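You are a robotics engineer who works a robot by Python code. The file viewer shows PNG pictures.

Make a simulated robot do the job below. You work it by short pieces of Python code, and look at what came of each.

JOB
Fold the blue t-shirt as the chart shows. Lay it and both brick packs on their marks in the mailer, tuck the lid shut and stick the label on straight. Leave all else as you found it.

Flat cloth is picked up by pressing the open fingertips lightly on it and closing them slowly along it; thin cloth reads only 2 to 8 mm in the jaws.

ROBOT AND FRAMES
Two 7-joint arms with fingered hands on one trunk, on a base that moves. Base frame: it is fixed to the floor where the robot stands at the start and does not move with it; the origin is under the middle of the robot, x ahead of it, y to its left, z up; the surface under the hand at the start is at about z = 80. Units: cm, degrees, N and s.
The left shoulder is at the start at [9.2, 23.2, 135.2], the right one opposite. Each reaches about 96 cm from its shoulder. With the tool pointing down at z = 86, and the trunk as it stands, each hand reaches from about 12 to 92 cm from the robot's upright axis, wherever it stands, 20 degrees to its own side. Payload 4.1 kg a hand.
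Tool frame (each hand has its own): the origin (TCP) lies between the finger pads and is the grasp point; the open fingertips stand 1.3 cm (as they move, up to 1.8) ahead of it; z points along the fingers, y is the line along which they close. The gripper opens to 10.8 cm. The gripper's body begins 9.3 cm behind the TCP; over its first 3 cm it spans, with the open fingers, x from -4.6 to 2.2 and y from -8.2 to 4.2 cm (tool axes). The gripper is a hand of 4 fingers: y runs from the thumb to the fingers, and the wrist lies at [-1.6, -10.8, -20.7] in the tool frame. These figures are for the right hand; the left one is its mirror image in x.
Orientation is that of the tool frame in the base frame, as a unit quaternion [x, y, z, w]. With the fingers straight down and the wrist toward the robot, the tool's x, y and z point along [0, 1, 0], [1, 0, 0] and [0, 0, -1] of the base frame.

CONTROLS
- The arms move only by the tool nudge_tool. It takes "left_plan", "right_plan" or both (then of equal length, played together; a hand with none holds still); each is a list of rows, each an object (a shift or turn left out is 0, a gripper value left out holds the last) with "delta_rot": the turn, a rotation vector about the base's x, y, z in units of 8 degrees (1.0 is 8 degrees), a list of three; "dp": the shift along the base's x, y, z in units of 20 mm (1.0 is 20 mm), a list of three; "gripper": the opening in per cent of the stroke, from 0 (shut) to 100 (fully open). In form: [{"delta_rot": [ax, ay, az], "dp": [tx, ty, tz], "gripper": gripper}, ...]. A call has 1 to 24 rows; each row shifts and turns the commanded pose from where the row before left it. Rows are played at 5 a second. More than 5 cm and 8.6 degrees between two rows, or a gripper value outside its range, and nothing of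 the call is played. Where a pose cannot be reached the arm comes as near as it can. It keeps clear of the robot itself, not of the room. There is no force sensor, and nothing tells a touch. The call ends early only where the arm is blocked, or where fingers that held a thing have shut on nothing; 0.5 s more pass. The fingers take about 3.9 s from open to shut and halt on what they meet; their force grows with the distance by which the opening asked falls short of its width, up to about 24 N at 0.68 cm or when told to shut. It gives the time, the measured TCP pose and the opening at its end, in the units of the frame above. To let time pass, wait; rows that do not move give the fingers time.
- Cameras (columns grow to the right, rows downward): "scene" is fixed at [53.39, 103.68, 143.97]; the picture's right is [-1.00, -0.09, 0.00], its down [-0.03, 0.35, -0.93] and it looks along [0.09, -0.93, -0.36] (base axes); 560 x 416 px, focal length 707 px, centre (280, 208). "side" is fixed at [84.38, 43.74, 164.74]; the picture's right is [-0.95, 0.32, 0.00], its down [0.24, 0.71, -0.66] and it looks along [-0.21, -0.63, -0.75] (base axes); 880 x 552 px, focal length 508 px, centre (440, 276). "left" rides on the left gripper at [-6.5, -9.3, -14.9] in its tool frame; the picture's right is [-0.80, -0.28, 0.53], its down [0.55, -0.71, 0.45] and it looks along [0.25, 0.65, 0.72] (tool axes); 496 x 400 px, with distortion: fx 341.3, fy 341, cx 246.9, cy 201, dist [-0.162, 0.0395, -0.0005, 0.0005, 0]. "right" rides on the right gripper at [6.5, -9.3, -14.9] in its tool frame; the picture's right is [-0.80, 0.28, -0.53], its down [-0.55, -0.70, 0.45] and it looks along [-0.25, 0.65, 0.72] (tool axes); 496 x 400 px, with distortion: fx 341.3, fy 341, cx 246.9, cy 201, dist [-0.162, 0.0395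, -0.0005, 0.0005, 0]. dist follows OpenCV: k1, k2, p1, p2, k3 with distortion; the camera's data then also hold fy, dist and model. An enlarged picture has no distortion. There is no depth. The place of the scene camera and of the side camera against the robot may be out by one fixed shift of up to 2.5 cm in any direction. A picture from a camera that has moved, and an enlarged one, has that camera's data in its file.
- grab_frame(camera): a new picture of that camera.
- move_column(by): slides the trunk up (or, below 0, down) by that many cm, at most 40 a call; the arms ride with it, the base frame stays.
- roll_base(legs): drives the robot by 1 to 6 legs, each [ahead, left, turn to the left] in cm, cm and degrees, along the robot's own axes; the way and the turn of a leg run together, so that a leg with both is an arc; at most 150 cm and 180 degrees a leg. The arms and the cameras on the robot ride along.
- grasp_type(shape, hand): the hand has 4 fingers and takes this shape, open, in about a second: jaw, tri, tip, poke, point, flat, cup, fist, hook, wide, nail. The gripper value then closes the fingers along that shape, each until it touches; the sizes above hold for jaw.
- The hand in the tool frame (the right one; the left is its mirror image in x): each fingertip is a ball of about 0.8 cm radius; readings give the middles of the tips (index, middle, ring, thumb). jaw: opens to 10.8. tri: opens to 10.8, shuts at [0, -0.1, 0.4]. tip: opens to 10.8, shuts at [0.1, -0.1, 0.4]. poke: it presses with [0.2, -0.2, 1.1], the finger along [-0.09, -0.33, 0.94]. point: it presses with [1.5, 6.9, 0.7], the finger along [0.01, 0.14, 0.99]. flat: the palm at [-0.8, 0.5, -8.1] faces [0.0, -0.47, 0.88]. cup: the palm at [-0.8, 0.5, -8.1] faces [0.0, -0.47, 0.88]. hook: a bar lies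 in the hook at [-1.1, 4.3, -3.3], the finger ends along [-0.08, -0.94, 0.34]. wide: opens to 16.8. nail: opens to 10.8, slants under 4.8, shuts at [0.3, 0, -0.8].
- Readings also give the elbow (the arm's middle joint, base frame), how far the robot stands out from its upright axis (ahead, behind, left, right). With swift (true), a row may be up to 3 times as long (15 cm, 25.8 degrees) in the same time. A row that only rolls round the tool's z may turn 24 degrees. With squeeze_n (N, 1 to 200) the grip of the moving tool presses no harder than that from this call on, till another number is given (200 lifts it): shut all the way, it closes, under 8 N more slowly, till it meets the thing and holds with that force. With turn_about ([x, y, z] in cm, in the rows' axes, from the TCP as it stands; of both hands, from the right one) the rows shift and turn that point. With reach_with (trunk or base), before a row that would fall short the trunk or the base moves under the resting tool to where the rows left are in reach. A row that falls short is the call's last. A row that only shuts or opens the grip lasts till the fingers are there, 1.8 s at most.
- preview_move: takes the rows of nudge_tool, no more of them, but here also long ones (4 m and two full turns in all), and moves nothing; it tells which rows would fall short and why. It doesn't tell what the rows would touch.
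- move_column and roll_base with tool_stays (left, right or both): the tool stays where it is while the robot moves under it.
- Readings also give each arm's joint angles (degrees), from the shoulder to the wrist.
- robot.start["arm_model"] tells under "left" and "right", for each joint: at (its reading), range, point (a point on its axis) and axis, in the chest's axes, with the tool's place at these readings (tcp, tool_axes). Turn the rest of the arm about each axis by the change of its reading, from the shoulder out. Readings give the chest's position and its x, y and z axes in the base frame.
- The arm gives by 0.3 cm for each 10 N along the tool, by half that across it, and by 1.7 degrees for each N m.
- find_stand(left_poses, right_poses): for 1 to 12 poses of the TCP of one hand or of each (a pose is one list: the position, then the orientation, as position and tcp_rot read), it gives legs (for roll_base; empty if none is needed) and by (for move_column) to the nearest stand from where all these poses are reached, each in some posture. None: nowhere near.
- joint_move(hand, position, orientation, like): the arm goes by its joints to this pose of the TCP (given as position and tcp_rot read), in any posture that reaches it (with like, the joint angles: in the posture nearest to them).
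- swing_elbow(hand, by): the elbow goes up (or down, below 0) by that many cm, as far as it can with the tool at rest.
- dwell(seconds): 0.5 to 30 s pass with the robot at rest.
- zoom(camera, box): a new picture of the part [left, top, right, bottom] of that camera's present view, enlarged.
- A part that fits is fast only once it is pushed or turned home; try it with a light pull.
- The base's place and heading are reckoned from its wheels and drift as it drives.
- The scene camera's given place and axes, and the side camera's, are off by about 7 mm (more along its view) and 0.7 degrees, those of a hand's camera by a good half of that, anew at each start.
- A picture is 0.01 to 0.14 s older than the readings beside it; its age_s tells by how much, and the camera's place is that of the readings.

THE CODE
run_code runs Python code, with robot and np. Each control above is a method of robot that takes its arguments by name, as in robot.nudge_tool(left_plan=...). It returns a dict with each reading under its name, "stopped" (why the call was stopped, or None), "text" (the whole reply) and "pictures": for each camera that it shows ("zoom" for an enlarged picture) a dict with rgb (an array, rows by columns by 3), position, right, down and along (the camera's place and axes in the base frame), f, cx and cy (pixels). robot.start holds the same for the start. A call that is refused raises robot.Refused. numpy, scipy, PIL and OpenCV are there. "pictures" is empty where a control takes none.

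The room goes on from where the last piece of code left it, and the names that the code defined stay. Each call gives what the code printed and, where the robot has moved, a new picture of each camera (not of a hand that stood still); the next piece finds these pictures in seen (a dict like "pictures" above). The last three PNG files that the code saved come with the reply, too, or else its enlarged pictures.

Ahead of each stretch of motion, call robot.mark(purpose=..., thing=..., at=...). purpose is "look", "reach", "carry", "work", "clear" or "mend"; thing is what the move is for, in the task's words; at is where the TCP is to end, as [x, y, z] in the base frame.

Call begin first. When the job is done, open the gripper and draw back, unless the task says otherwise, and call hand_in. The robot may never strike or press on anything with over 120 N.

Request:
begin()

```text
The code runs in /workdir/runs/start0.
clock: 0.0
left_position: [67.43, -0.34, 98.6]
left_tcp_rot: [0.707, 0.707, 0.0, -0.001]
left_finger_gap: 10.77
left_shape: jaw
left_fingertips: [[-0.92, 6.06, 0.33], [0.98, 6.09, 0.37], [2.77, 6.2, 0.07], [0.75, -6.12, 0.2]]
left_joint angles: [97.9, 27.6, -109.5, 82.3, -117.9, 50.4, -86.1]
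left_elbow: [47.1, 25.8, 140.4]
right_position: [40.57, -54.16, 95.9]
right_tcp_rot: [0.707, 0.707, -0.002, -0.002]
right_finger_gap: 10.8
right_shape: jaw
right_fingertips: [[0.93, 6.11, 0.39], [-1.01, 6.11, 0.38], [-2.81, 6.18, 0.01], [-0.7, -6.12, 0.16]]
right_joint angles: [-35.3, 105.2, -20.3, 114.8, -15.6, -12.2, 113.0]
right_elbow: [6.7, -61.4, 141.0]
trunk travel left (down, up): [-83.5, 10.5]
robot x, y, heading: [0.08, 0.19, -0.2]
stands out: [76.0, 29.0, 33.0, 68.0]
chest position: [0.45, -0.29, 132.83]
chest axes: [[1.0, 0.0, -0.0034], [0.0, 1.0, 0.0022], [0.0034, -0.0022, 1.0]]
at 0 s; pictures: scene, right, left, side
```

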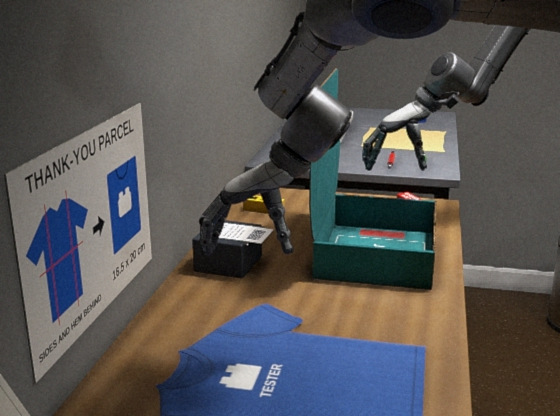

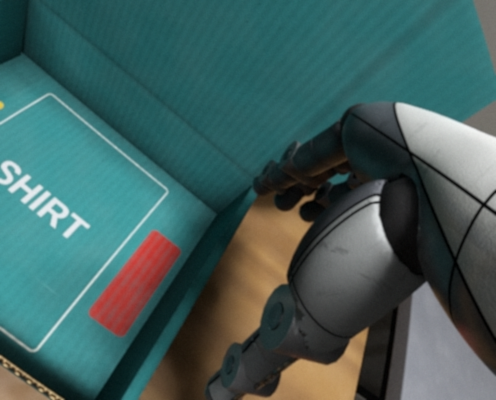

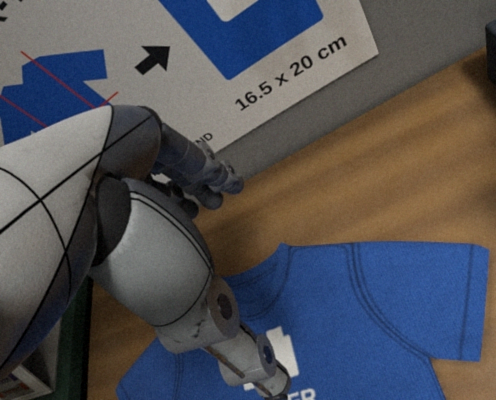

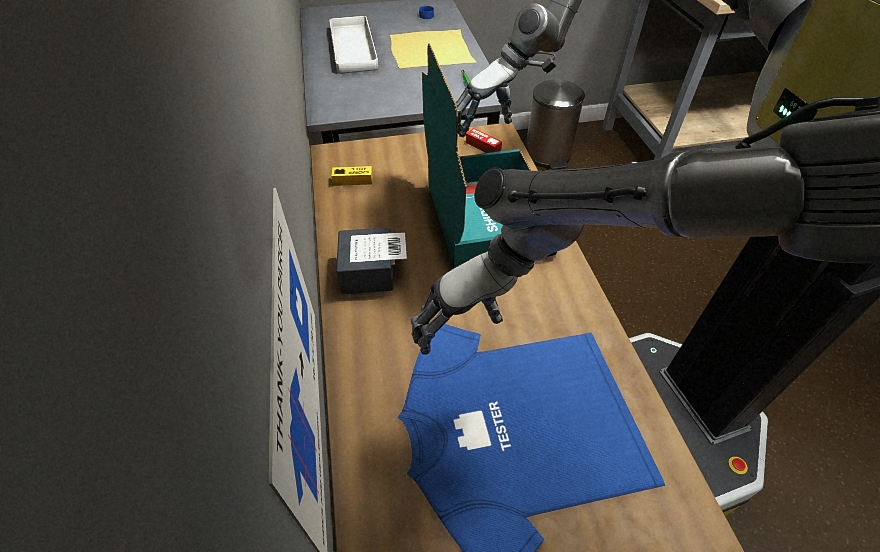

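```python
import numpy as np, cv2
from PIL import Image
print(robot.start.keys())
for k,v in robot.start['pictures'].items():
    print(k,{a:(b if a!='rgb' else b.shape) for a,b in v.items()})
print(robot.start['arm_model'])
def Z(cam,box,name):
    r=robot.zoom(camera=cam,box=box)
    p=r['pictures']['zoom']
    Image.fromarray(p['rgb']).save(name+'.png')
    return p
a=Z('scene',[0,90,170,390],'z1')
b=Z('scene',[180,150,460,310],'z2')
c=Z('side',[300,20,600,310],'z3')
print({k:(v if k!='rgb' else v.shape) for k,v in a.items()})
```

```text
dict_keys(['stopped', 'text', 'clock', 'left_position', 'left_tcp_rot', 'left_finger_gap', 'left_shape', 'left_fingertips', 'left_joint angles', 'left_elbow', 'right_position', 'right_tcp_rot', 'right_finger_gap', 'right_shape', 'right_fingertips', 'right_joint angles', 'right_elbow', 'trunk travel left (down, up)', 'robot x, y, heading', 'stands out', 'chest position', 'chest axes', 'pictures', 'arm_model'])
scene {'position': array([ 53.39, 103.68, 143.97]), 'right': array([-0.9956, -0.0933,  0.    ]), 'down': array([-0.0331,  0.3536, -0.9348]), 'along': array([ 0.0872, -0.9307, -0.3552]), 'f': 706.9, 'cx': 280.0, 'cy': 208.0, 'age_s': 0.125, 'rgb': (416, 560, 3)}
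right {'position': array([ 31.29, -47.53, 110.87]), 'right': array([ 0.2858, -0.7978,  0.5309]), 'down': array([-0.7069, -0.5495, -0.4452]), 'along': array([ 0.6469, -0.2481, -0.7211]), 'f': 341.3, 'cx': 246.9, 'cy': 201.0, 'fy': 341.0, 'dist': array([-0.162 ,  0.0395, -0.0005,  0.0005,  0.    ]), 'model': 'radial', 'age_s': 0.027, 'rgb': (400, 496, 3)}
left {'position': array([ 58.16,  -6.92, 113.5 ]), 'right': array([-0.2834, -0.7971, -0.5332]), 'down': array([-0.7056,  0.5498, -0.447 ]), 'along': array([ 0.6495,  0.2495, -0.7183]), 'f': 341.3, 'cx': 246.9, 'cy': 201.0, 'fy': 341.0, 'dist': array([-0.162 ,  0.0395, -0.0005,  0.0005,  0.    ]), 'model': 'radial', 'age_s': 0.038, 'rgb': (400, 496, 3)}
side {'position': array([ 84.38,  43.74, 164.74]), 'right': array([-0.9463,  0.3234,  0.    ]), 'down': array([ 0.2426,  0.7098, -0.6613]), 'along': array([-0.2139, -0.6257, -0.7502]), 'f': 508.5, 'cx': 440.0, 'cy': 276.0, 'age_s': 0.071, 'rgb': (552, 880, 3)}
{'left': {'at': [97.89, 27.57, -109.53, 82.29, -117.88, 50.42, -86.14], 'range': [[-66.0, 170.0], [-23.0, 147.0], [-147.0, 147.0], [2.0, 144.0], [-164.0, 164.0], [-115.0, 115.0], [-172.0, 172.0]], 'point': [[6.55, 16.86, 0.02], [8.69, 23.49, 2.37], [19.88, 25.02, 4.5], [46.66, 26.06, 7.68], [53.25, 18.67, 2.84], [55.82, 1.79, -13.12], [59.15, 1.77, -17.5]], 'axis': [[0.001, -0.956, -0.2934], [-0.1405, -0.2906, 0.9465], [-0.9737, -0.1327, -0.1853], [0.0725, 0.5906, -0.8037], [-0.3447, 0.771, 0.5355], [0.7934, -0.0657, 0.6052], [-0.6063, 0.003, 0.7952]], 'slides': [False, False, False, False, False, False, False], 'tcp': [66.75, 0.09, -33.75], 'tool_axes': [[0.0005, 1.0, -0.0034], [1.0, -0.0004, 0.0056], [0.0056, -0.0034, -1.0]]}, 'right': {'at': [-35.34, 105.17, -20.27, 114.82, -15.61, -12.2, 112.98], 'range': [[-66.0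, 170.0], [-23.0, 147.0], [-147.0, 147.0], [2.0, 144.0], [-164.0, 164.0], [-115.0, 115.0], [-172.0, 172.0]], 'point': [[6.55, -16.27, 0.09], [5.29, -23.51, 0.48], [5.04, -34.57, 3.58], [6.27, -61.11, 8.33], [12.49, -62.15, -0.71], [29.04, -55.28, -15.72], [32.36, -55.29, -20.1]], 'axis': [[-0.001, -0.9547, 0.2976], [-0.8177, 0.1721, 0.5494], [-0.0212, -0.9626, 0.27], [0.823, 0.1365, 0.5514], [0.5242, 0.1917, -0.8297], [0.7337, 0.393, 0.5543], [0.6037, -0.0027, -0.7972]], 'slides': [False, False, False, False, False, False, False], 'tcp': [39.91, -53.73, -36.39], 'tool_axes': [[-0.0006, 1.0, -0.0038], [1.0, 0.0006, 0.0024], [0.0024, -0.0038, -1.0]]}}
{'position': array([ 53.39, 103.68, 143.97]), 'right': array([-0.9956, -0.0933,  0.    ]), 'down': array([-0.0331,  0.3536, -0.9348]), 'along': array([ 0.0872, -0.9307, -0.3552]), 'f': 980.2, 'cx': 388.3, 'cy': 163.6, 'age_s': 0.125, 'rgb': (416, 560, 3)}
at 0 s; pictures: z1.png, z2.png, z3.png
```

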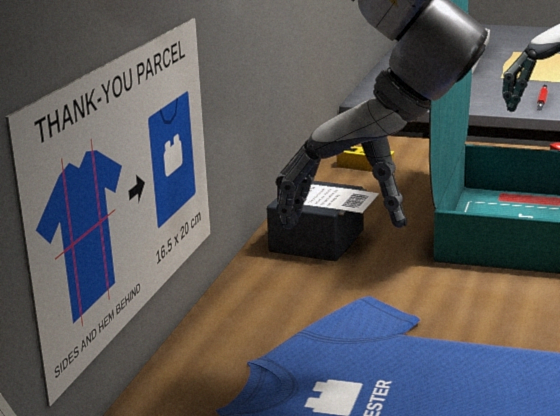

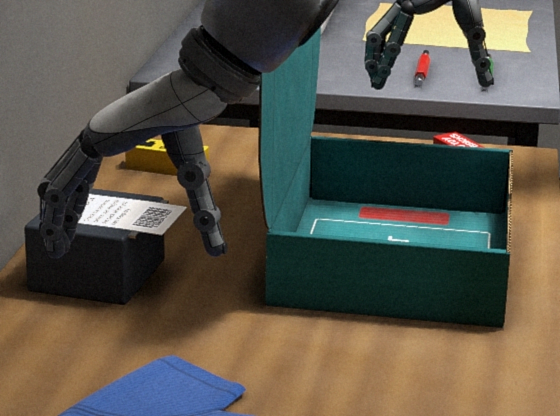

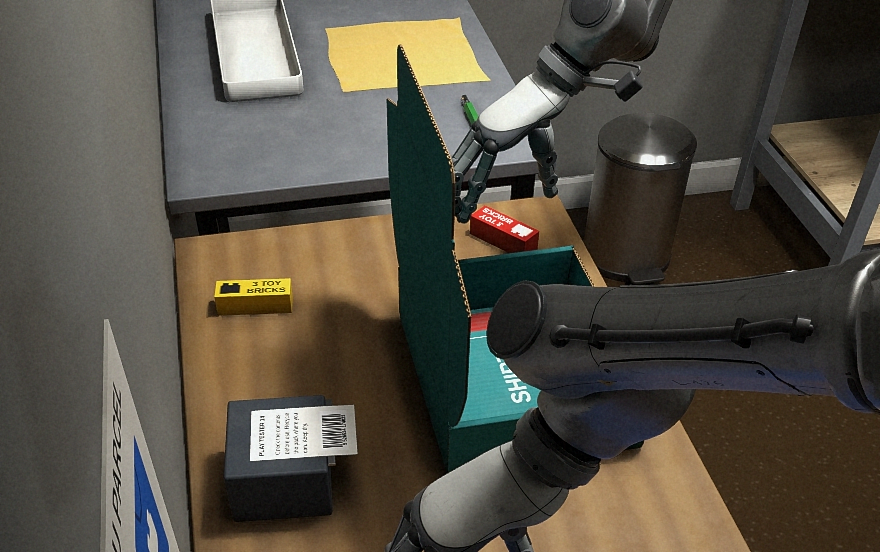

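```python
a=Z('scene',[10,170,150,340],'z1')
b=Z('side',[370,290,700,552],'z2')
c=Z('scene',[290,50,460,300],'z3')
```

```text
at 0 s; pictures: z1.png, z2.png, z3.png
```

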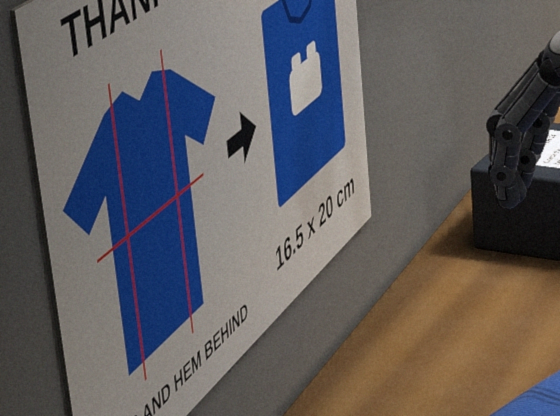

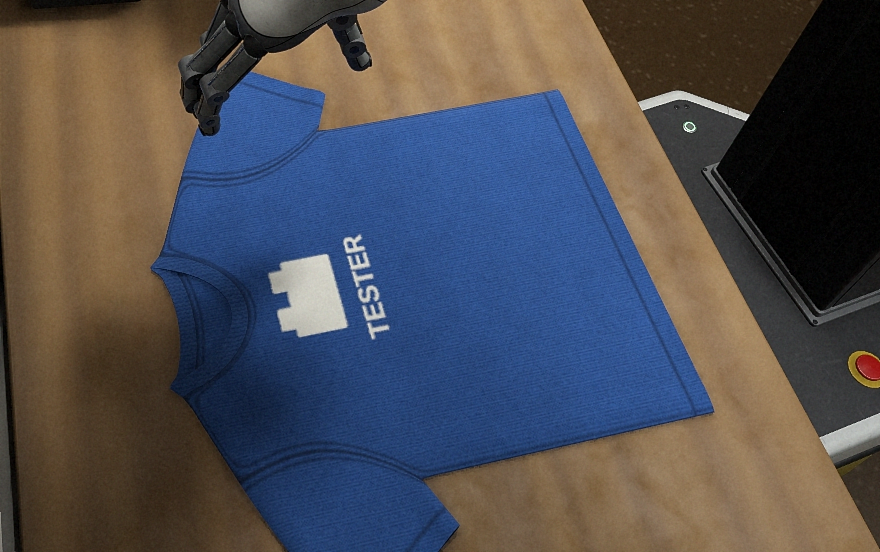

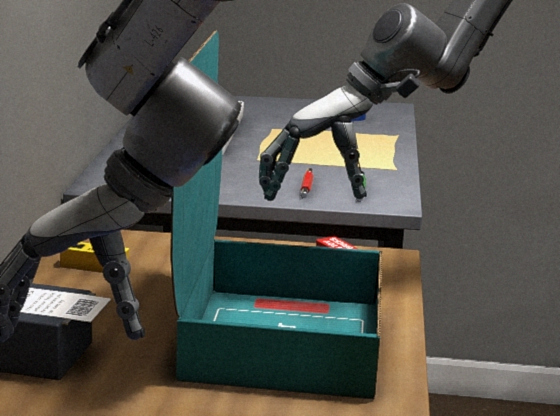

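```python
from scipy.spatial.transform import Rotation as Rot
def ray(p,u,v):
    if 'dist' in p and p.get('dist') is not None:
        K=np.array([[p['f'],0,p['cx']],[0,p.get('fy',p['f']),p['cy']],[0,0,1]])
        xy=cv2.undistortPointsIter(np.array([[[u,v]]],float),K,np.array(p['dist']),None,None,(3,50,1e-9))[0,0]
    else:
        xy=[(u-p['cx'])/p['f'],(v-p['cy'])/p['f']]
    d=np.array(p['along'])+xy[0]*np.array(p['right'])+xy[1]*np.array(p['down'])
    return np.array(p['position'],float),d/np.linalg.norm(d)
def onz(p,u,v,z):
    o,d=ray(p,u,v); return o+d*(z-o[2])/d[2]
def onpl(p,u,v,ax,val):
    o,d=ray(p,u,v); return o+d*(val-o[ax])/d[ax]
def proj(p,P):
    P=np.asarray(P,float)-np.array(p['position'])
    z=P@np.array(p['along']); x=P@np.array(p['right'])/z; y=P@np.array(p['down'])/z
    if 'dist' in p and p.get('dist') is not None:
        k1,k2,p1,p2,k3=p['dist']; r2=x*x+y*y; g=1+k1*r2+k2*r2*r2+k3*r2**3
        x,y=x*g+2*p1*x*y+p2*(r2+2*x*x), y*g+p1*(r2+2*y*y)+2*p2*x*y
    u=p['f']*x+p['cx']; v=p.get('fy',p['f'])*y+p['cy']
    u=np.where(z>0,u,-1e4)
    return np.stack([u,v],-1)
def tri(*obs):
    A=np.zeros((3,3));b=np.zeros(3);R=[]
    for p,u,v in obs:
        o,d=ray(p,u,v);M=np.eye(3)-np.outer(d,d);A+=M;b+=M@o;R.append((o,M))
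    X=np.linalg.solve(A,b)
    return X.round(2),[round(float(np.linalg.norm(M@(X-o))),2) for o,M in R]
def top(p,z,xr,yr,s=12,name=None,grid=5):
    # picture: up = +x, left = +y
    xs=np.arange(xr[1],xr[0],-1/s); ys=np.arange(yr[1],yr[0],-1/s)
    X,Y=np.meshgrid(xs,ys,indexing='ij')
    uv=proj(p,np.stack([X,Y,np.full_like(X,z)],-1)).astype(np.float32)
    im=cv2.remap(p['rgb'],uv[...,0],uv[...,1],cv2.INTER_CUBIC)
    if grid:
        ov=im.copy()
        for x in range(int(np.ceil(xr[0]/grid))*grid,int(xr[1])+1,grid):
            r=int(round((xr[1]-x)*s)); cv2.line(ov,(0,r),(im.shape[1],r),(255,255,0),1)
        for y in range(int(np.ceil(yr[0]/grid))*grid,int(yr[1])+1,grid):
            c=int(round((yr[1]-y)*s)); cv2.line(ov,(c,0),(c,im.shape[0]),(255,255,0),1)
        im=cv2.addWeighted(im,0.72,ov,0.28,0)
        for x in range(int(np.ceil(xr[0]/grid))*grid,int(xr[1])+1,grid):
            r=int(round((xr[1]-x)*s)); cv2.putText(im,str(x),(2,r-2),0,0.4,(255,255,255),1)
        for y in range(int(np.ceil(yr[0]/grid))*grid,int(yr[1])+1,grid):
            c=int(round((yr[1]-y)*s)); cv2.putText(im,str(y),(c+2,12),0,0.4,(255,255,255),1)
    if name: Image.fromarray(im).save(name+'.png')
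    return im
S0=robot.start['pictures']
sc,sd=S0['scene'],S0['side']
print('hem R corner',tri((sc,425,347),(sd,593,333)))
print('sleeve R low',tri((sc,303,320),(sd,480,334)))
print('collar R',tri((sc,180,350),(sd,398,417)))
print('collar L',tri((sc,157,386),(sd,408,475)))
print('armpit R',tri((sc,290,331),(sd,477,352)))
top(sd,80,(15,90),(-85,50),s=9,name='t1')
top(sc,80,(15,90),(-85,50),s=9,name='t2')
top(S0['left'],80,(45,90),(-25,30),s=15,name='t3')
```

```text
hem R corner (array([37.69, -1.35, 80.6 ]), [1.29, 1.29])
sleeve R low (array([58.79, -8.76, 80.2 ]), [1.12, 1.12])
collar R (array([78.94,  2.67, 79.63]), [0.89, 0.89])
collar L (array([80.16, 13.1 , 79.6 ]), [0.88, 0.88])
armpit R (array([60.84, -5.18, 79.91]), [1.12, 1.12])
at 0 s; pictures: t1.png, t2.png, t3.png
```

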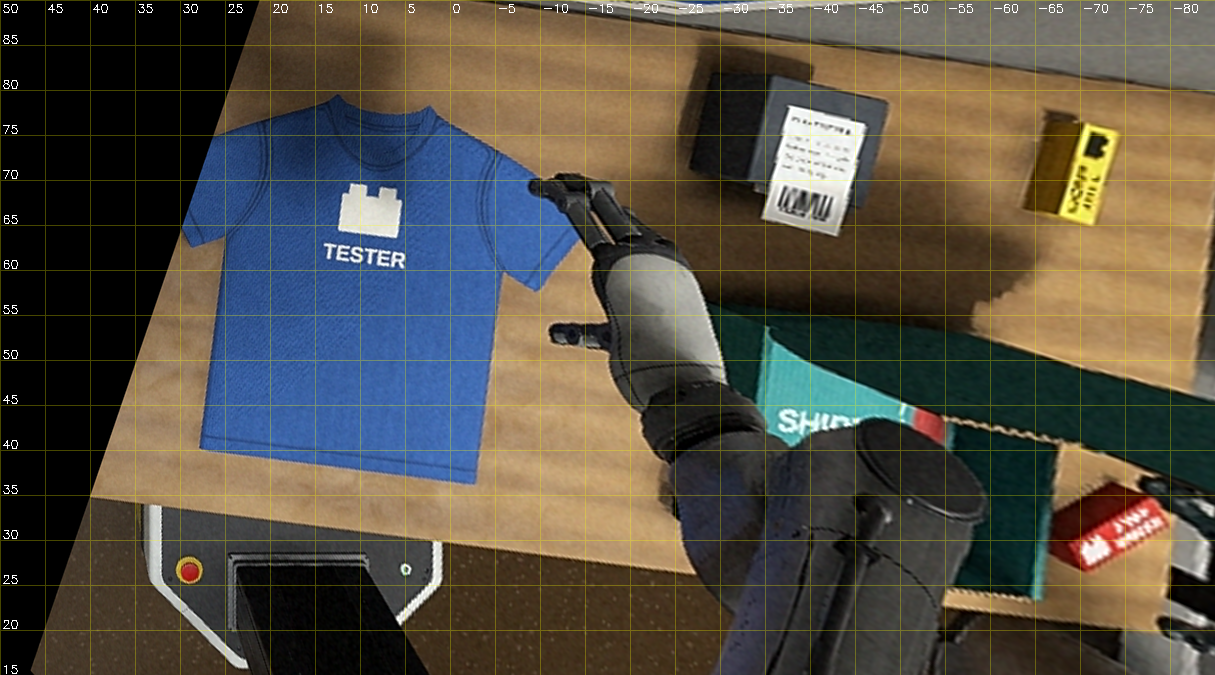

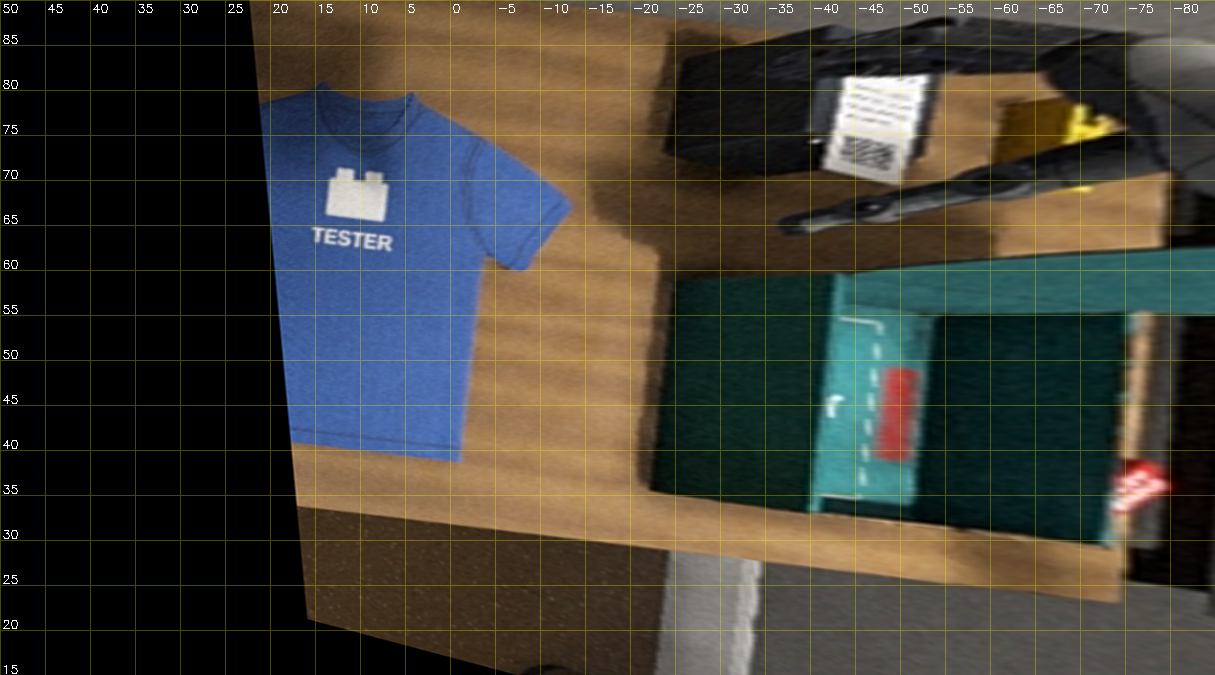

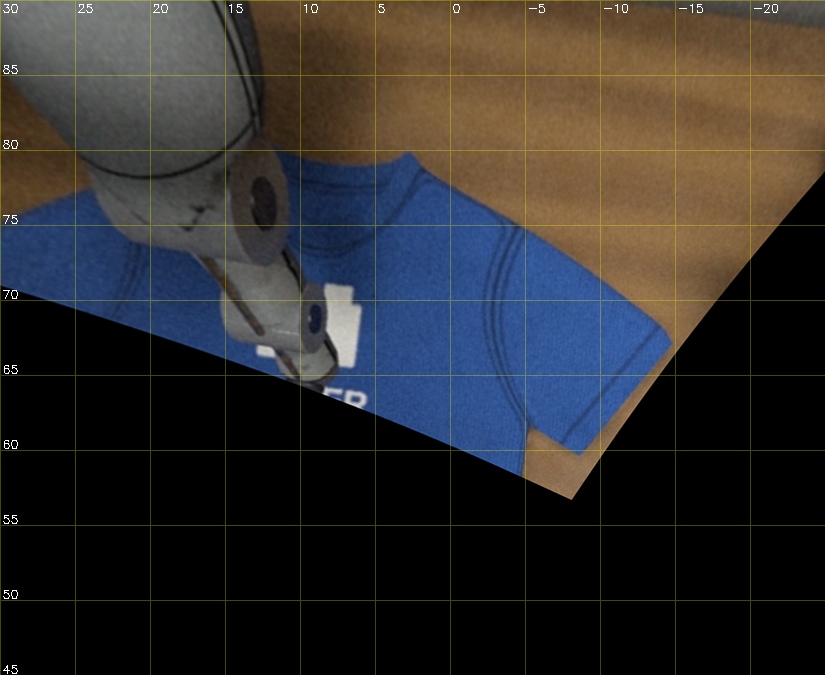

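```python
st=robot.start
def tips(r,h):
    R=Rot.from_quat(r[h+'_tcp_rot']).as_matrix()
    return np.array(r[h+'_position'])+np.array(r[h+'_fingertips'])@R.T
def draw(p,pts,name,rad=0.8,scale=1):
    im=p['rgb'].copy()
    if scale!=1: im=cv2.resize(im,None,fx=scale,fy=scale,interpolation=cv2.INTER_CUBIC)
    for P in pts:
        uv=proj(p,P)*scale; d=(np.array(P)-p['position'])@p['along']
        cv2.circle(im,(int(round(uv[0])),int(round(uv[1]))),max(2,int(rad*p['f']*scale/d)),(255,0,0),1)
    Image.fromarray(im).save(name+'.png')
    return im
TL,TR=tips(st,'left'),tips(st,'right')
print(TL,TR)
zA=robot.zoom(camera='side',box=[390,270,537,362])['pictures']['zoom']
zB=robot.zoom(camera='side',box=[410,70,557,162])['pictures']['zoom']
zC=robot.zoom(camera='scene',box=[190,180,300,262])['pictures']['zoom']
zD=robot.zoom(camera='scene',box=[345,110,440,180])['pictures']['zoom']
draw(zA,TL,'z1');draw(zB,TR,'z2')
a=draw(zC,TL,'tmp');b=draw(zD,TR,'tmp')
Image.fromarray(np.hstack([a,b])).save('z3.png')
import os; os.remove('tmp.png')
for z,T in((zA,TL),(zB,TR),(zC,TL),(zD,TR)): print(proj(z,T).round(1).tolist())
```

```text
[[73.48952626 -1.25952626 98.26012797]
 [73.51947155  0.64052845 98.22277302]
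 [73.62989756  2.43010244 98.52514866]
 [61.30972399  0.41027601 98.4097175 ]] [[ 46.67769572 -53.23        95.47543792]
 [ 46.6777523  -55.17        95.48543776]
 [ 46.74984451 -56.97        95.8550358 ]
 [ 34.44919272 -54.86        95.77462746]]
[[138.4, 391.8], [158.6, 450.1], [174.7, 500.3], [590.2, 316.0]]
[[288.5, 422.5], [271.7, 396.0], [255.0, 364.3], [556.4, 338.8]]
[[140.7, 295.7], [129.3, 320.3], [115.3, 334.2], [513.2, 326.5]]
[[163.0, 325.1], [161.6, 310.2], [158.9, 288.1], [476.9, 314.1]]
at 0 s; pictures: z1.png, z2.png, z3.png
```

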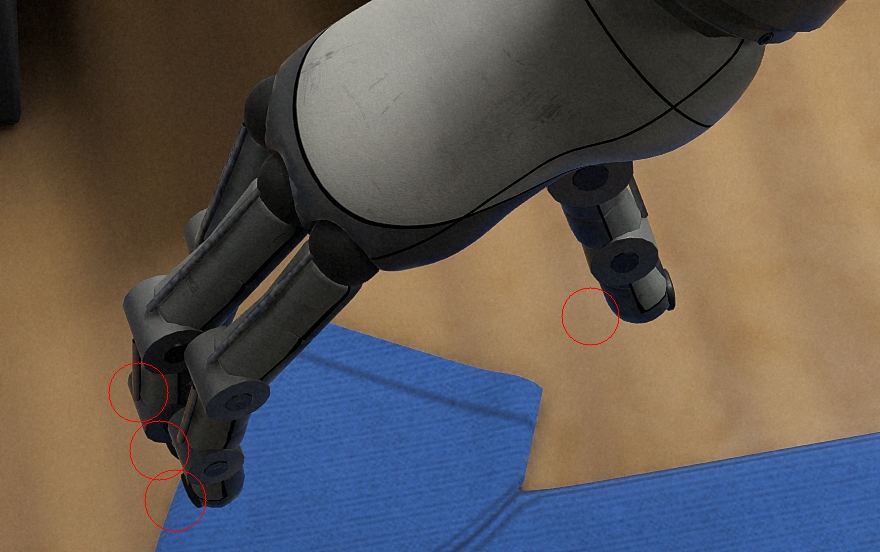

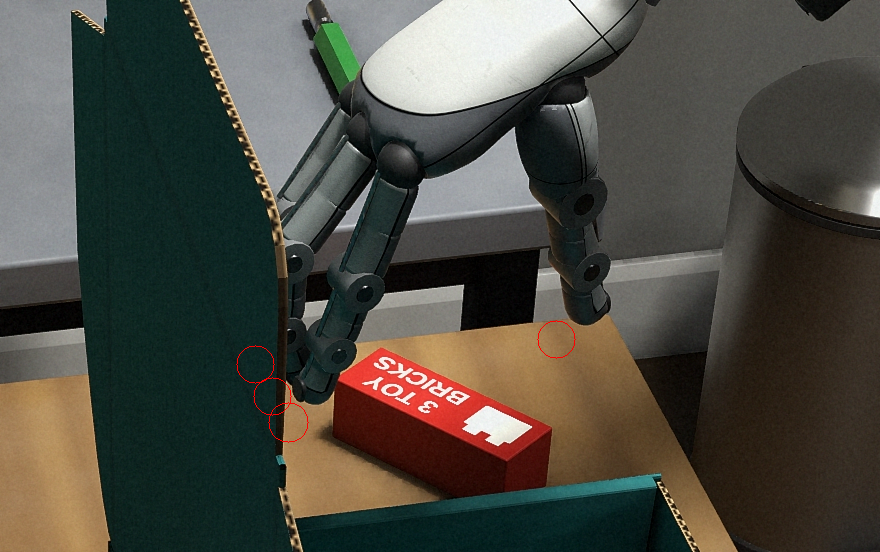

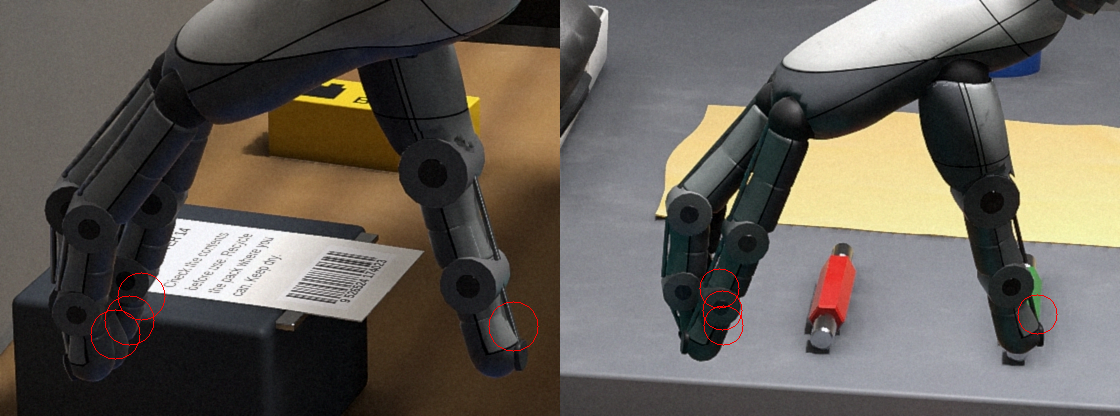

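```python
def ZZ(cam,box,name=None,scale=1):
    p=robot.zoom(camera=cam,box=box)['pictures']['zoom']
    if name:
        im=p['rgb']
        if scale!=1: im=cv2.resize(im,None,fx=scale,fy=scale,interpolation=cv2.INTER_CUBIC)
        Image.fromarray(im).save(name+'.png')
    return p
zE=ZZ('scene',[150,280,333,416],'z1',2)
zF=ZZ('scene',[295,175,455,294],'z2',2)
zG=ZZ('side',[370,290,700,552])
im=cv2.resize(S0['right']['rgb'],None,fx=2,fy=2,interpolation=cv2.INTER_CUBIC)
im2=cv2.resize(S0['left']['rgb'],None,fx=2,fy=2,interpolation=cv2.INTER_CUBIC)
Image.fromarray(np.hstack([im[:,:600],im2[:,392:]])).save('z3.png')
```

```text
at 0 s; pictures: z1.png, z2.png, z3.png
```

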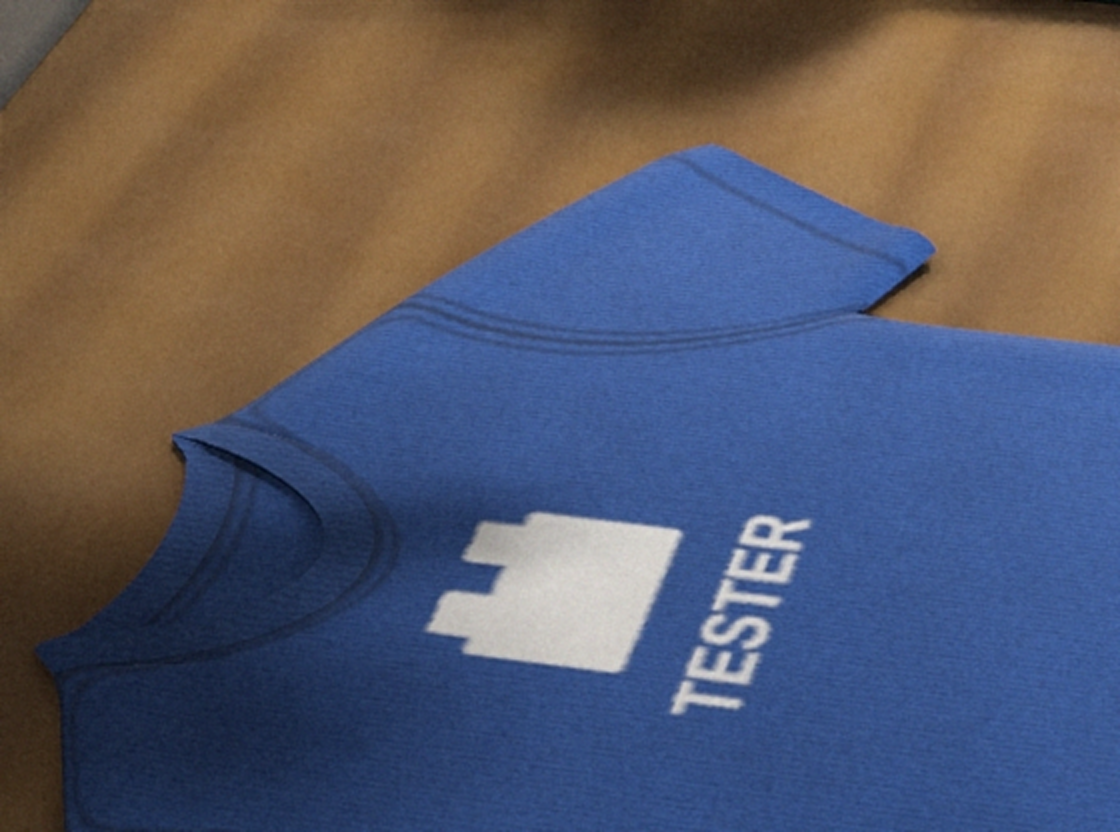

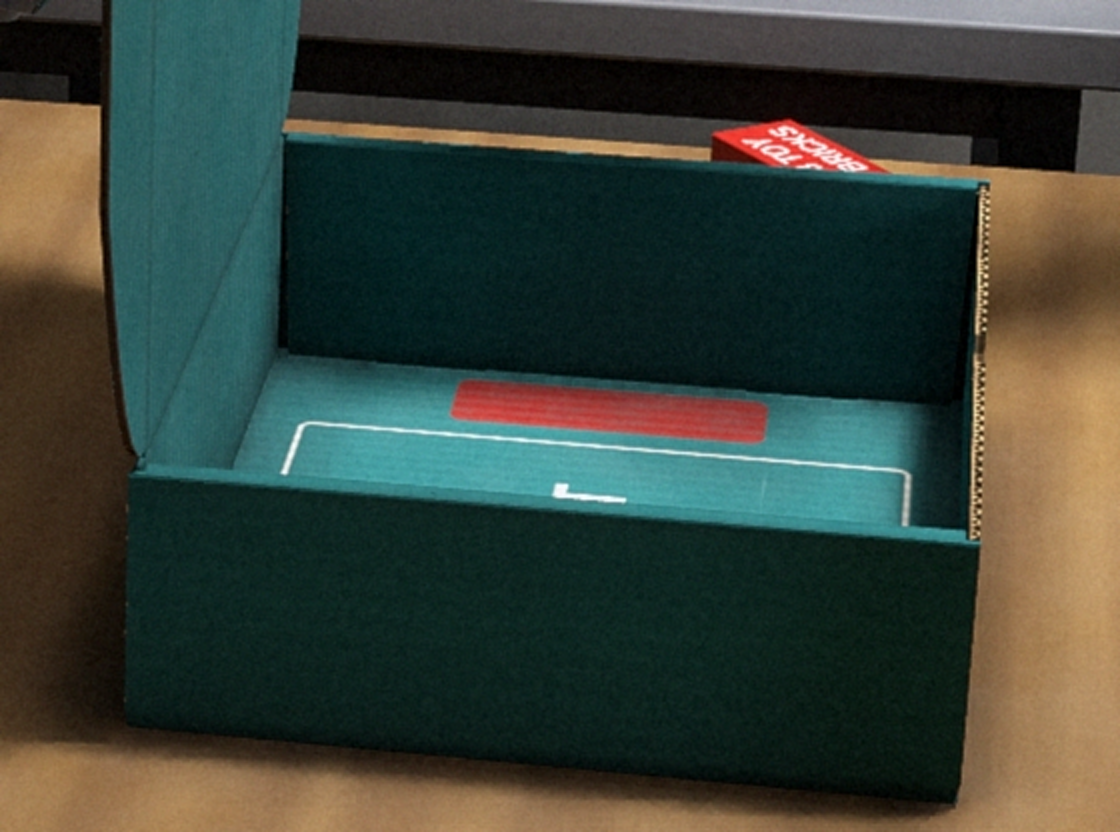

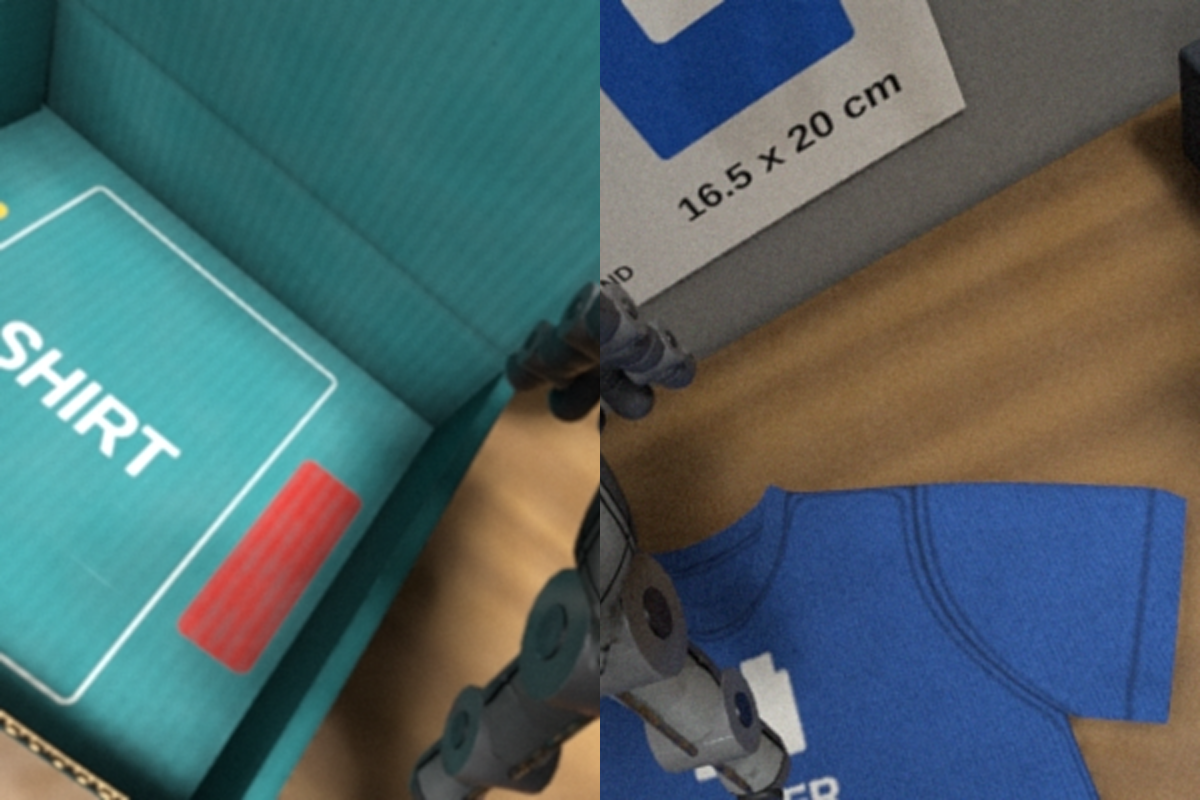

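```python
from scipy.optimize import least_squares
L0,R0=S0['left'],S0['right']
obs=[] # (camname, pic, pointname, u, v, sigma)
def add(cn,p,d,s=1,sig=1.5):
    for k,(u,v) in d.items(): obs.append((cn,p,k,(u+0.5)/s-0.5 if s!=1 else u,(v+0.5)/s-0.5 if s!=1 else v,sig))
add('scene',zE,dict(cR=(174,436),cL=(36,649),sl=(936,250),ap=(860,313),lbr=(683,529),lbl=(624,672),lrt=(532,512),stip=(715,146)),2)
add('side',zG,dict(cR=(151,267),cL=(171,388),sl=(325,94),ap=(318,130),lbr=(329,254),lbl=(348,327),lrt=(281,262),hR=(558,90)))
add('scene',sc,dict(hR=(425.5,347)),sig=1)
add('left',L0,dict(cR=(281.5,243),sl=(480,361),ap=(430.5,357),lbr=(299,374.5),lrt=(290,334.5),stip=(489.5,249.5)),sig=1)
add('scene',zF,dict(r1=(457,379),r2=(450,419),r3=(769,403),r4=(766,444),w1=(300,422),w2=(909,469),tfr=(990,183),p1=(793,120),p2=(713,132)),2)
add('right',R0,dict(r2=(309,458),r1=(364,500),r4=(176,629),r3=(243,678),w1=(337,382),w2=(68,706)),2,sig=1)
add('side',zB,dict(tfr=(661,474),p1=(379,348),p2=(335,379)),sig=2)
known={'Lth':TL[3],'Lri':TL[2],'Rth':TR[3],'Rin':TR[0]}
add('side',zA,dict(Lth=(640,294),Lri=(214,478)),sig=5)
add('side',zB,dict(Rth=(587,305),Rin=(315,385)),sig=4)
add('scene',zC,dict(Lth=(498,353),Lri=(90,357)),sig=4)
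add('scene',zD,dict(Rth=(456,335),Rin=(144,342)),sig=4)
CAMS=['scene','side','left','right']
def corr(p,cn,par):
    q=dict(p); t,w=par[:3],par[3:6]
    B=np.array([p['right'],p['down'],p['along']]).T
    B2=B@Rot.from_rotvec(np.radians(w)).as_matrix()
    q['position']=np.array(p['position'])+B@t
    q['right'],q['down'],q['along']=B2.T
    return q
def bundle(obs,known,zcon,verbose=True):
    names=sorted({o[2] for o in obs}-set(known))
    X0=np.array([tri(*[(o[1],o[3],o[4]) for o in obs if o[2]==n])[0] for n in names])
    def res(x):
        cp={c:x[6*i:6*i+6] for i,c in enumerate(CAMS)}
        sh=x[24:27]; zt=x[27]; P=dict(zip(names,x[28:].reshape(-1,3))); P.update(known)
        r=[]
        for cn,p,k,u,v,sig in obs:
            r+=list((proj(corr(p,cn,cp[cn]),P[k])-[u,v])/sig)
        for c,p in(('scene',sc),('side',sd)):
            B=np.array([p['right'],p['down'],p['along']]).T
            r+=list((cp[c][:3]-B.T@sh)/[0.6,0.6,1.0])+list(cp[c][3:]/0.6)
        for c in('left','right'): r+=list(cp[c][:3]/0.3)+list(cp[c][3:]/0.35)
        r+=list(sh/1.5)+[(zt-80)/0.6]
        for k,(dz,s) in zcon.items():
            if k in P: r.append((P[k][2]-zt-dz)/s)
        return np.array(r)
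    x0=np.r_[np.zeros(27),80,X0.ravel()]
    s=least_squares(res,x0,loss='soft_l1')
    x=s.x; cp={c:x[6*i:6*i+6] for i,c in enumerate(CAMS)}
    P=dict(zip(names,x[28:].reshape(-1,3)))
    if verbose:
        print('cost',s.cost,'shift',x[24:27].round(2),'zt',x[27].round(2))
        for c in CAMS: print(c,cp[c].round(2))
        for k in P: print(k,P[k].round(2))
        rr=res(x)[:2*len(obs)].reshape(-1,2)
        print([(o[0],o[2],r.round(1).tolist()) for o,r in zip(obs,rr) if np.abs(r).max()>1.2])
    return cp,P,x[27]
zcon={k:(0.4,0.1) for k in('r1','r2','r3','r4','w1','w2')}
zcon.update({k:(0.5,0.2) for k in('lbr','lbl','lrt','hR','ap','stip')})
CP,PT,zt=bundle(obs,known,zcon)
def C(p,cn): return corr(p,cn,CP[cn])
```

```text
cost 8.675440318913829 shift [ 0.56 -0.98 -0.63] zt 79.88
scene [-0.15 -0.23  1.45  0.23  0.37  0.12]
side [-1.19  0.46  1.47 -0.22  0.08  0.06]
left [ 0.09  0.24 -0.22 -0.09  0.13  0.23]
right [-0.04  0.04  0.18 -0.   -0.01 -0.03]
ap [61.19 -5.36 80.28]
cL [80.51 12.61 80.19]
cR [79.24  2.55 80.15]
hR [38.28 -2.11 80.34]
lbl [65.73 12.6  80.39]
lbr [64.94  6.3  80.45]
lrt [68.98  5.69 80.37]
p1 [ 35.57 -72.92  83.11]
p2 [ 38.61 -70.85  83.32]
r1 [ 48.15 -53.52  80.28]
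r2 [ 48.48 -50.04  80.28]
r3 [ 37.79 -52.28  80.28]
r4 [ 38.21 -48.83  80.27]
sl [59.16 -8.62 80.55]
stip [ 66.39 -14.69  80.39]
tfr [ 31.01 -53.    88.1 ]
w1 [ 53.4  -49.25  80.28]
w2 [ 33.71 -46.82  80.32]
[]
at 0 s; pictures: none, as the robot has not moved
```

```python
sdc,scc=C(sd,'side'),C(sc,'scene')
g=C(zG,'side')
for n,(u,v) in dict(hR=(558,90),hL=(714,411),apL=(424,479),apR=(318,130),slL=(459,528),cL=(171,388),cR=(151,267),shR=(181,177),shL=(243,479)).items():
    print(n,onz(g,u,v,80.3).round(2))
print('table front',[onz(sdc,u,v,79.9).round(1) for u,v in((745,552),(630,339),(514,124))],'back right',onz(sdc,311,145,79.9).round(1))
f=C(zF,'scene')
print('box left wall bottom',onz(f,127/2,724/2,79.9).round(2),onz(f,956/2,802/2,79.9).round(2))
print('box top',[onz(f,u/2,v/2,88.1).round(2) for u,v in((131,474),(980,543),(990,183),(284,132))])
r_=C(R0,'right')
print('floor',[onz(r_,u/2,v/2,80.28).round(2) for u,v in((46,106),(432,427),(101,186),(337,382),(68,706),(6,208))])
# chart flat view: wall plane
l_=C(L0,'left')
print('chart corner',tri((l_,378.5,53),(scc,151,257),(sdc,273,188)))
print('chart corner',tri((l_,378.5,53),(scc,151,257)))
print('chart top corner',tri((scc,141,103),(sdc,273,188)), tri((scc,6,172),(sdc,270,483)))
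```

```text
hR [38.27 -2.13 80.3 ]
hL [42.1  27.67 80.3 ]
apL [64.97 24.93 80.3 ]
apR [61.2  -5.35 80.3 ]
slL [64.03 28.69 80.3 ]
cL [80.51 12.65 80.3 ]
cR [79.24  2.57 80.3 ]
shR [74.42 -4.74 80.3 ]
shL [77.42 20.65 80.3 ]
table front [array([36.5, 39.7, 79.9]), array([31.6,  1.5, 79.9]), array([ 21.5, -75.5,  79.9])] back right [ 80.  -84.4  79.9]
box left wall bottom [ 58.15 -27.01  79.9 ] [ 34.75 -24.12  79.9 ]
box top [array([ 58.14, -26.29,  88.1 ]), array([ 34.78, -23.57,  88.1 ]), array([ 31.05, -52.81,  88.1 ]), array([ 54.22, -55.82,  88.1 ])]
floor [array([ 57.86, -27.16,  80.28]), array([ 54.41, -55.15,  80.28]), array([ 55.41, -32.88,  80.28]), array([ 53.38, -49.28,  80.28]), array([ 33.68, -46.83,  80.28]), array([ 50.88, -30.66,  80.28])]
chart corner (array([ 88.59, -23.55,  94.11]), [7.94, 8.31, 15.7])
chart corner (array([ 88.95, -18.91,  86.99]), [0.18, 0.18])
chart top corner (array([ 89.13, -19.26, 116.93]), [0.12, 0.12]) (array([ 94.33,  22.84, 117.33]), [0.06, 0.06])
at 0 s; pictures: none, as the robot has not moved
```

```python
TH=np.radians(-7.3)
RT=np.array([[np.cos(TH),-np.sin(TH),0],[np.sin(TH),np.cos(TH),0],[0,0,1]])
def B(u,v=None,z=None):
    p=np.array([u,v,z],float) if v is not None else np.array(u,float)
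    return p@RT.T
def T(p): return np.array(p,float)@RT
def topT(p,z,ur,vr,s=12,name=None,grid=5,alpha=0.25):
    us=np.arange(ur[1],ur[0],-1/s); vs=np.arange(vr[1],vr[0],-1/s)
    U,V=np.meshgrid(us,vs,indexing='ij')
    uv=proj(p,B(np.stack([U,V,np.full_like(U,z)],-1))).astype(np.float32)
    im=cv2.remap(p['rgb'],uv[...,0],uv[...,1],cv2.INTER_CUBIC)
    if grid:
        ov=im.copy()
        U_=range(int(np.ceil(ur[0]/grid))*grid,int(ur[1])+1,grid); V_=range(int(np.ceil(vr[0]/grid))*grid,int(vr[1])+1,grid)
        for x in U_:
            r=int(round((ur[1]-x)*s)); cv2.line(ov,(0,r),(im.shape[1],r),(255,255,0),1)
        for y in V_:
            c=int(round((vr[1]-y)*s)); cv2.line(ov,(c,0),(c,im.shape[0]),(255,255,0),1)
        im=cv2.addWeighted(im,1-alpha,ov,alpha,0)
        for x in U_:
            r=int(round((ur[1]-x)*s)); cv2.putText(im,str(x),(2,r-2),0,0.4,(255,255,255),1)
        for y in V_:
            c=int(round((vr[1]-y)*s)); cv2.putText(im,str(y),(c+2,12),0,0.4,(255,255,255),1)
    if name: Image.fromarray(im).save(name+'.png')
    return im
zc=C(ZZ('scene',[0,95,160,385]),'scene')
s=20
vs=np.arange(36,-9,-1/s); zs=np.arange(119,85,-1/s)
Zg,V=np.meshgrid(zs,vs,indexing='ij')
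uv=proj(zc,B(np.stack([np.full_like(V,90.7),V,Zg],-1))).astype(np.float32)
Image.fromarray(cv2.remap(zc['rgb'],uv[...,0],uv[...,1],cv2.INTER_CUBIC)).save('z1.png')
topT(sdc,80.2,(25,95),(-80,60),s=9,name='z2')
topT(C(L0,'left'),80,(55,95),(-20,70),s=12,name='z3')
```

```text
at 0 s; pictures: z1.png, z2.png, z3.png
```

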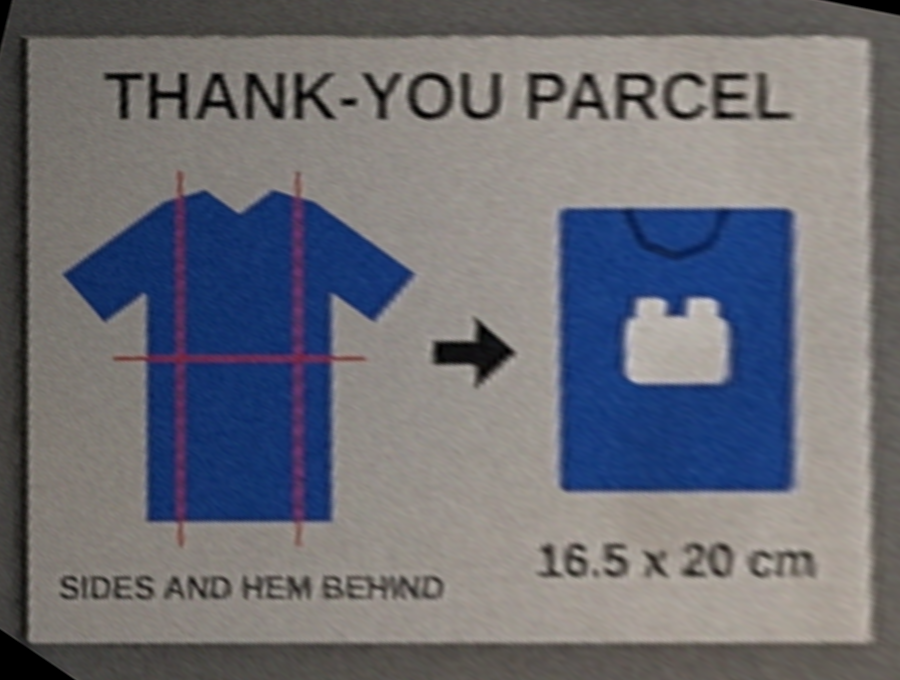

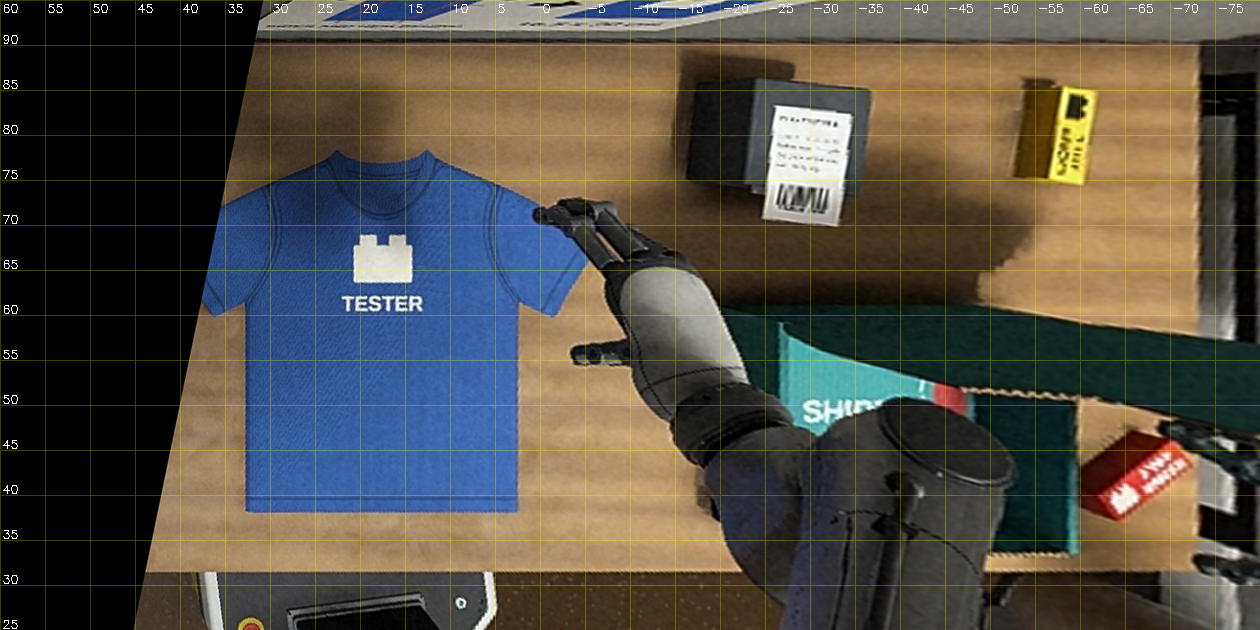

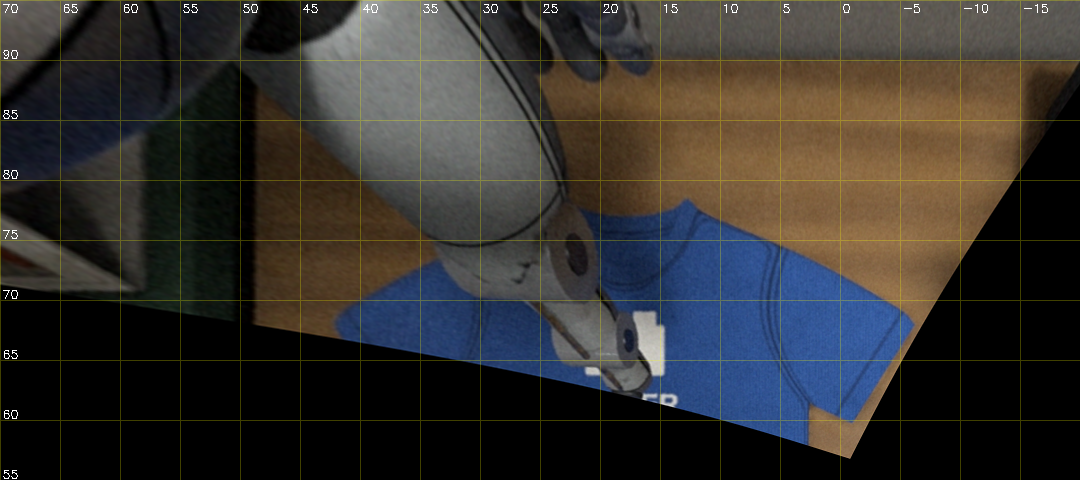

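```python
zb=ZZ('side',[590,230,880,552],'z1')
zl=ZZ('right',[300,250,496,400],'z2',1.5)
zl2=ZZ('left',[0,250,186,400],'z3',1.5)
for z in (15,20,25,30):
    print(z,[onz(sdc,u,v,z).round(1)[:2].tolist() for u,v in((645,334),(659,338),(767,414),(765,478),(750,497),(665,368),(713,442),(750,427))])
AM=robot.start['arm_model']
def fk(h,q,allpts=False):
    m=AM[h]; R=np.eye(3); t=np.zeros(3); pts=[]
    for i in range(7):
        a=np.array(m['axis'][i]); a=a/np.linalg.norm(a); p=np.array(m['point'][i])
        pts.append(R@p+t)
        Ri=Rot.from_rotvec(a*np.radians(q[i]-m['at'][i])).as_matrix()
        t=t+R@(p-Ri@p); R=R@Ri
    P=R@np.array(m['tcp'])+t; RR=R@np.array(m['tool_axes']).T
    return (P,RR,np.array(pts)) if allpts else (P,RR)
for h in('left','right'):
    P,RR,pts=fk(h,AM[h]['at'],True)
    print(h,((pts-P)@RR).round(1).tolist(), np.linalg.norm(pts[3]-pts[1]),np.linalg.norm(pts[5]-pts[3]))
```

```text
15 [[-16.4, -30.8], [-20.1, -27.7], [-35.1, 7.7], [-20.3, 23.4], [-12.5, 26.3], [-14.8, -16.8], [-13.2, 9.7], [-27.1, 9.4]]
20 [[-13.0, -28.3], [-16.5, -25.4], [-31.1, 8.8], [-16.7, 24.1], [-9.2, 26.9], [-11.5, -14.8], [-9.8, 10.8], [-23.3, 10.6]]
25 [[-9.6, -25.8], [-13.0, -23.0], [-27.0, 10.0], [-13.1, 24.7], [-5.9, 27.4], [-8.1, -12.8], [-6.5, 11.9], [-19.5, 11.7]]
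30 [[-6.1, -23.3], [-9.4, -20.6], [-23.0, 11.2], [-9.6, 25.4], [-2.6, 28.0], [-4.7, -10.8], [-3.2, 13.0], [-15.7, 12.8]]
left [[16.6, -60.0, -34.2], [23.2, -57.9, -36.5], [24.8, -46.7, -38.6], [25.8, -19.9, -41.6], [18.4, -13.3, -36.7], [1.6, -10.8, -20.7], [1.6, -7.5, -16.3]] 38.425537081477465 33.250240600633255
right [[37.3, -33.2, -36.7], [30.1, -34.5, -37.1], [19.0, -34.8, -40.1], [-7.5, -33.5, -44.8], [-8.5, -27.3, -35.7], [-1.6, -10.8, -20.7], [-1.6, -7.5, -16.3]] 38.423207830684824 33.62832585782409
at 0 s; pictures: z1.png, z2.png, z3.png
```

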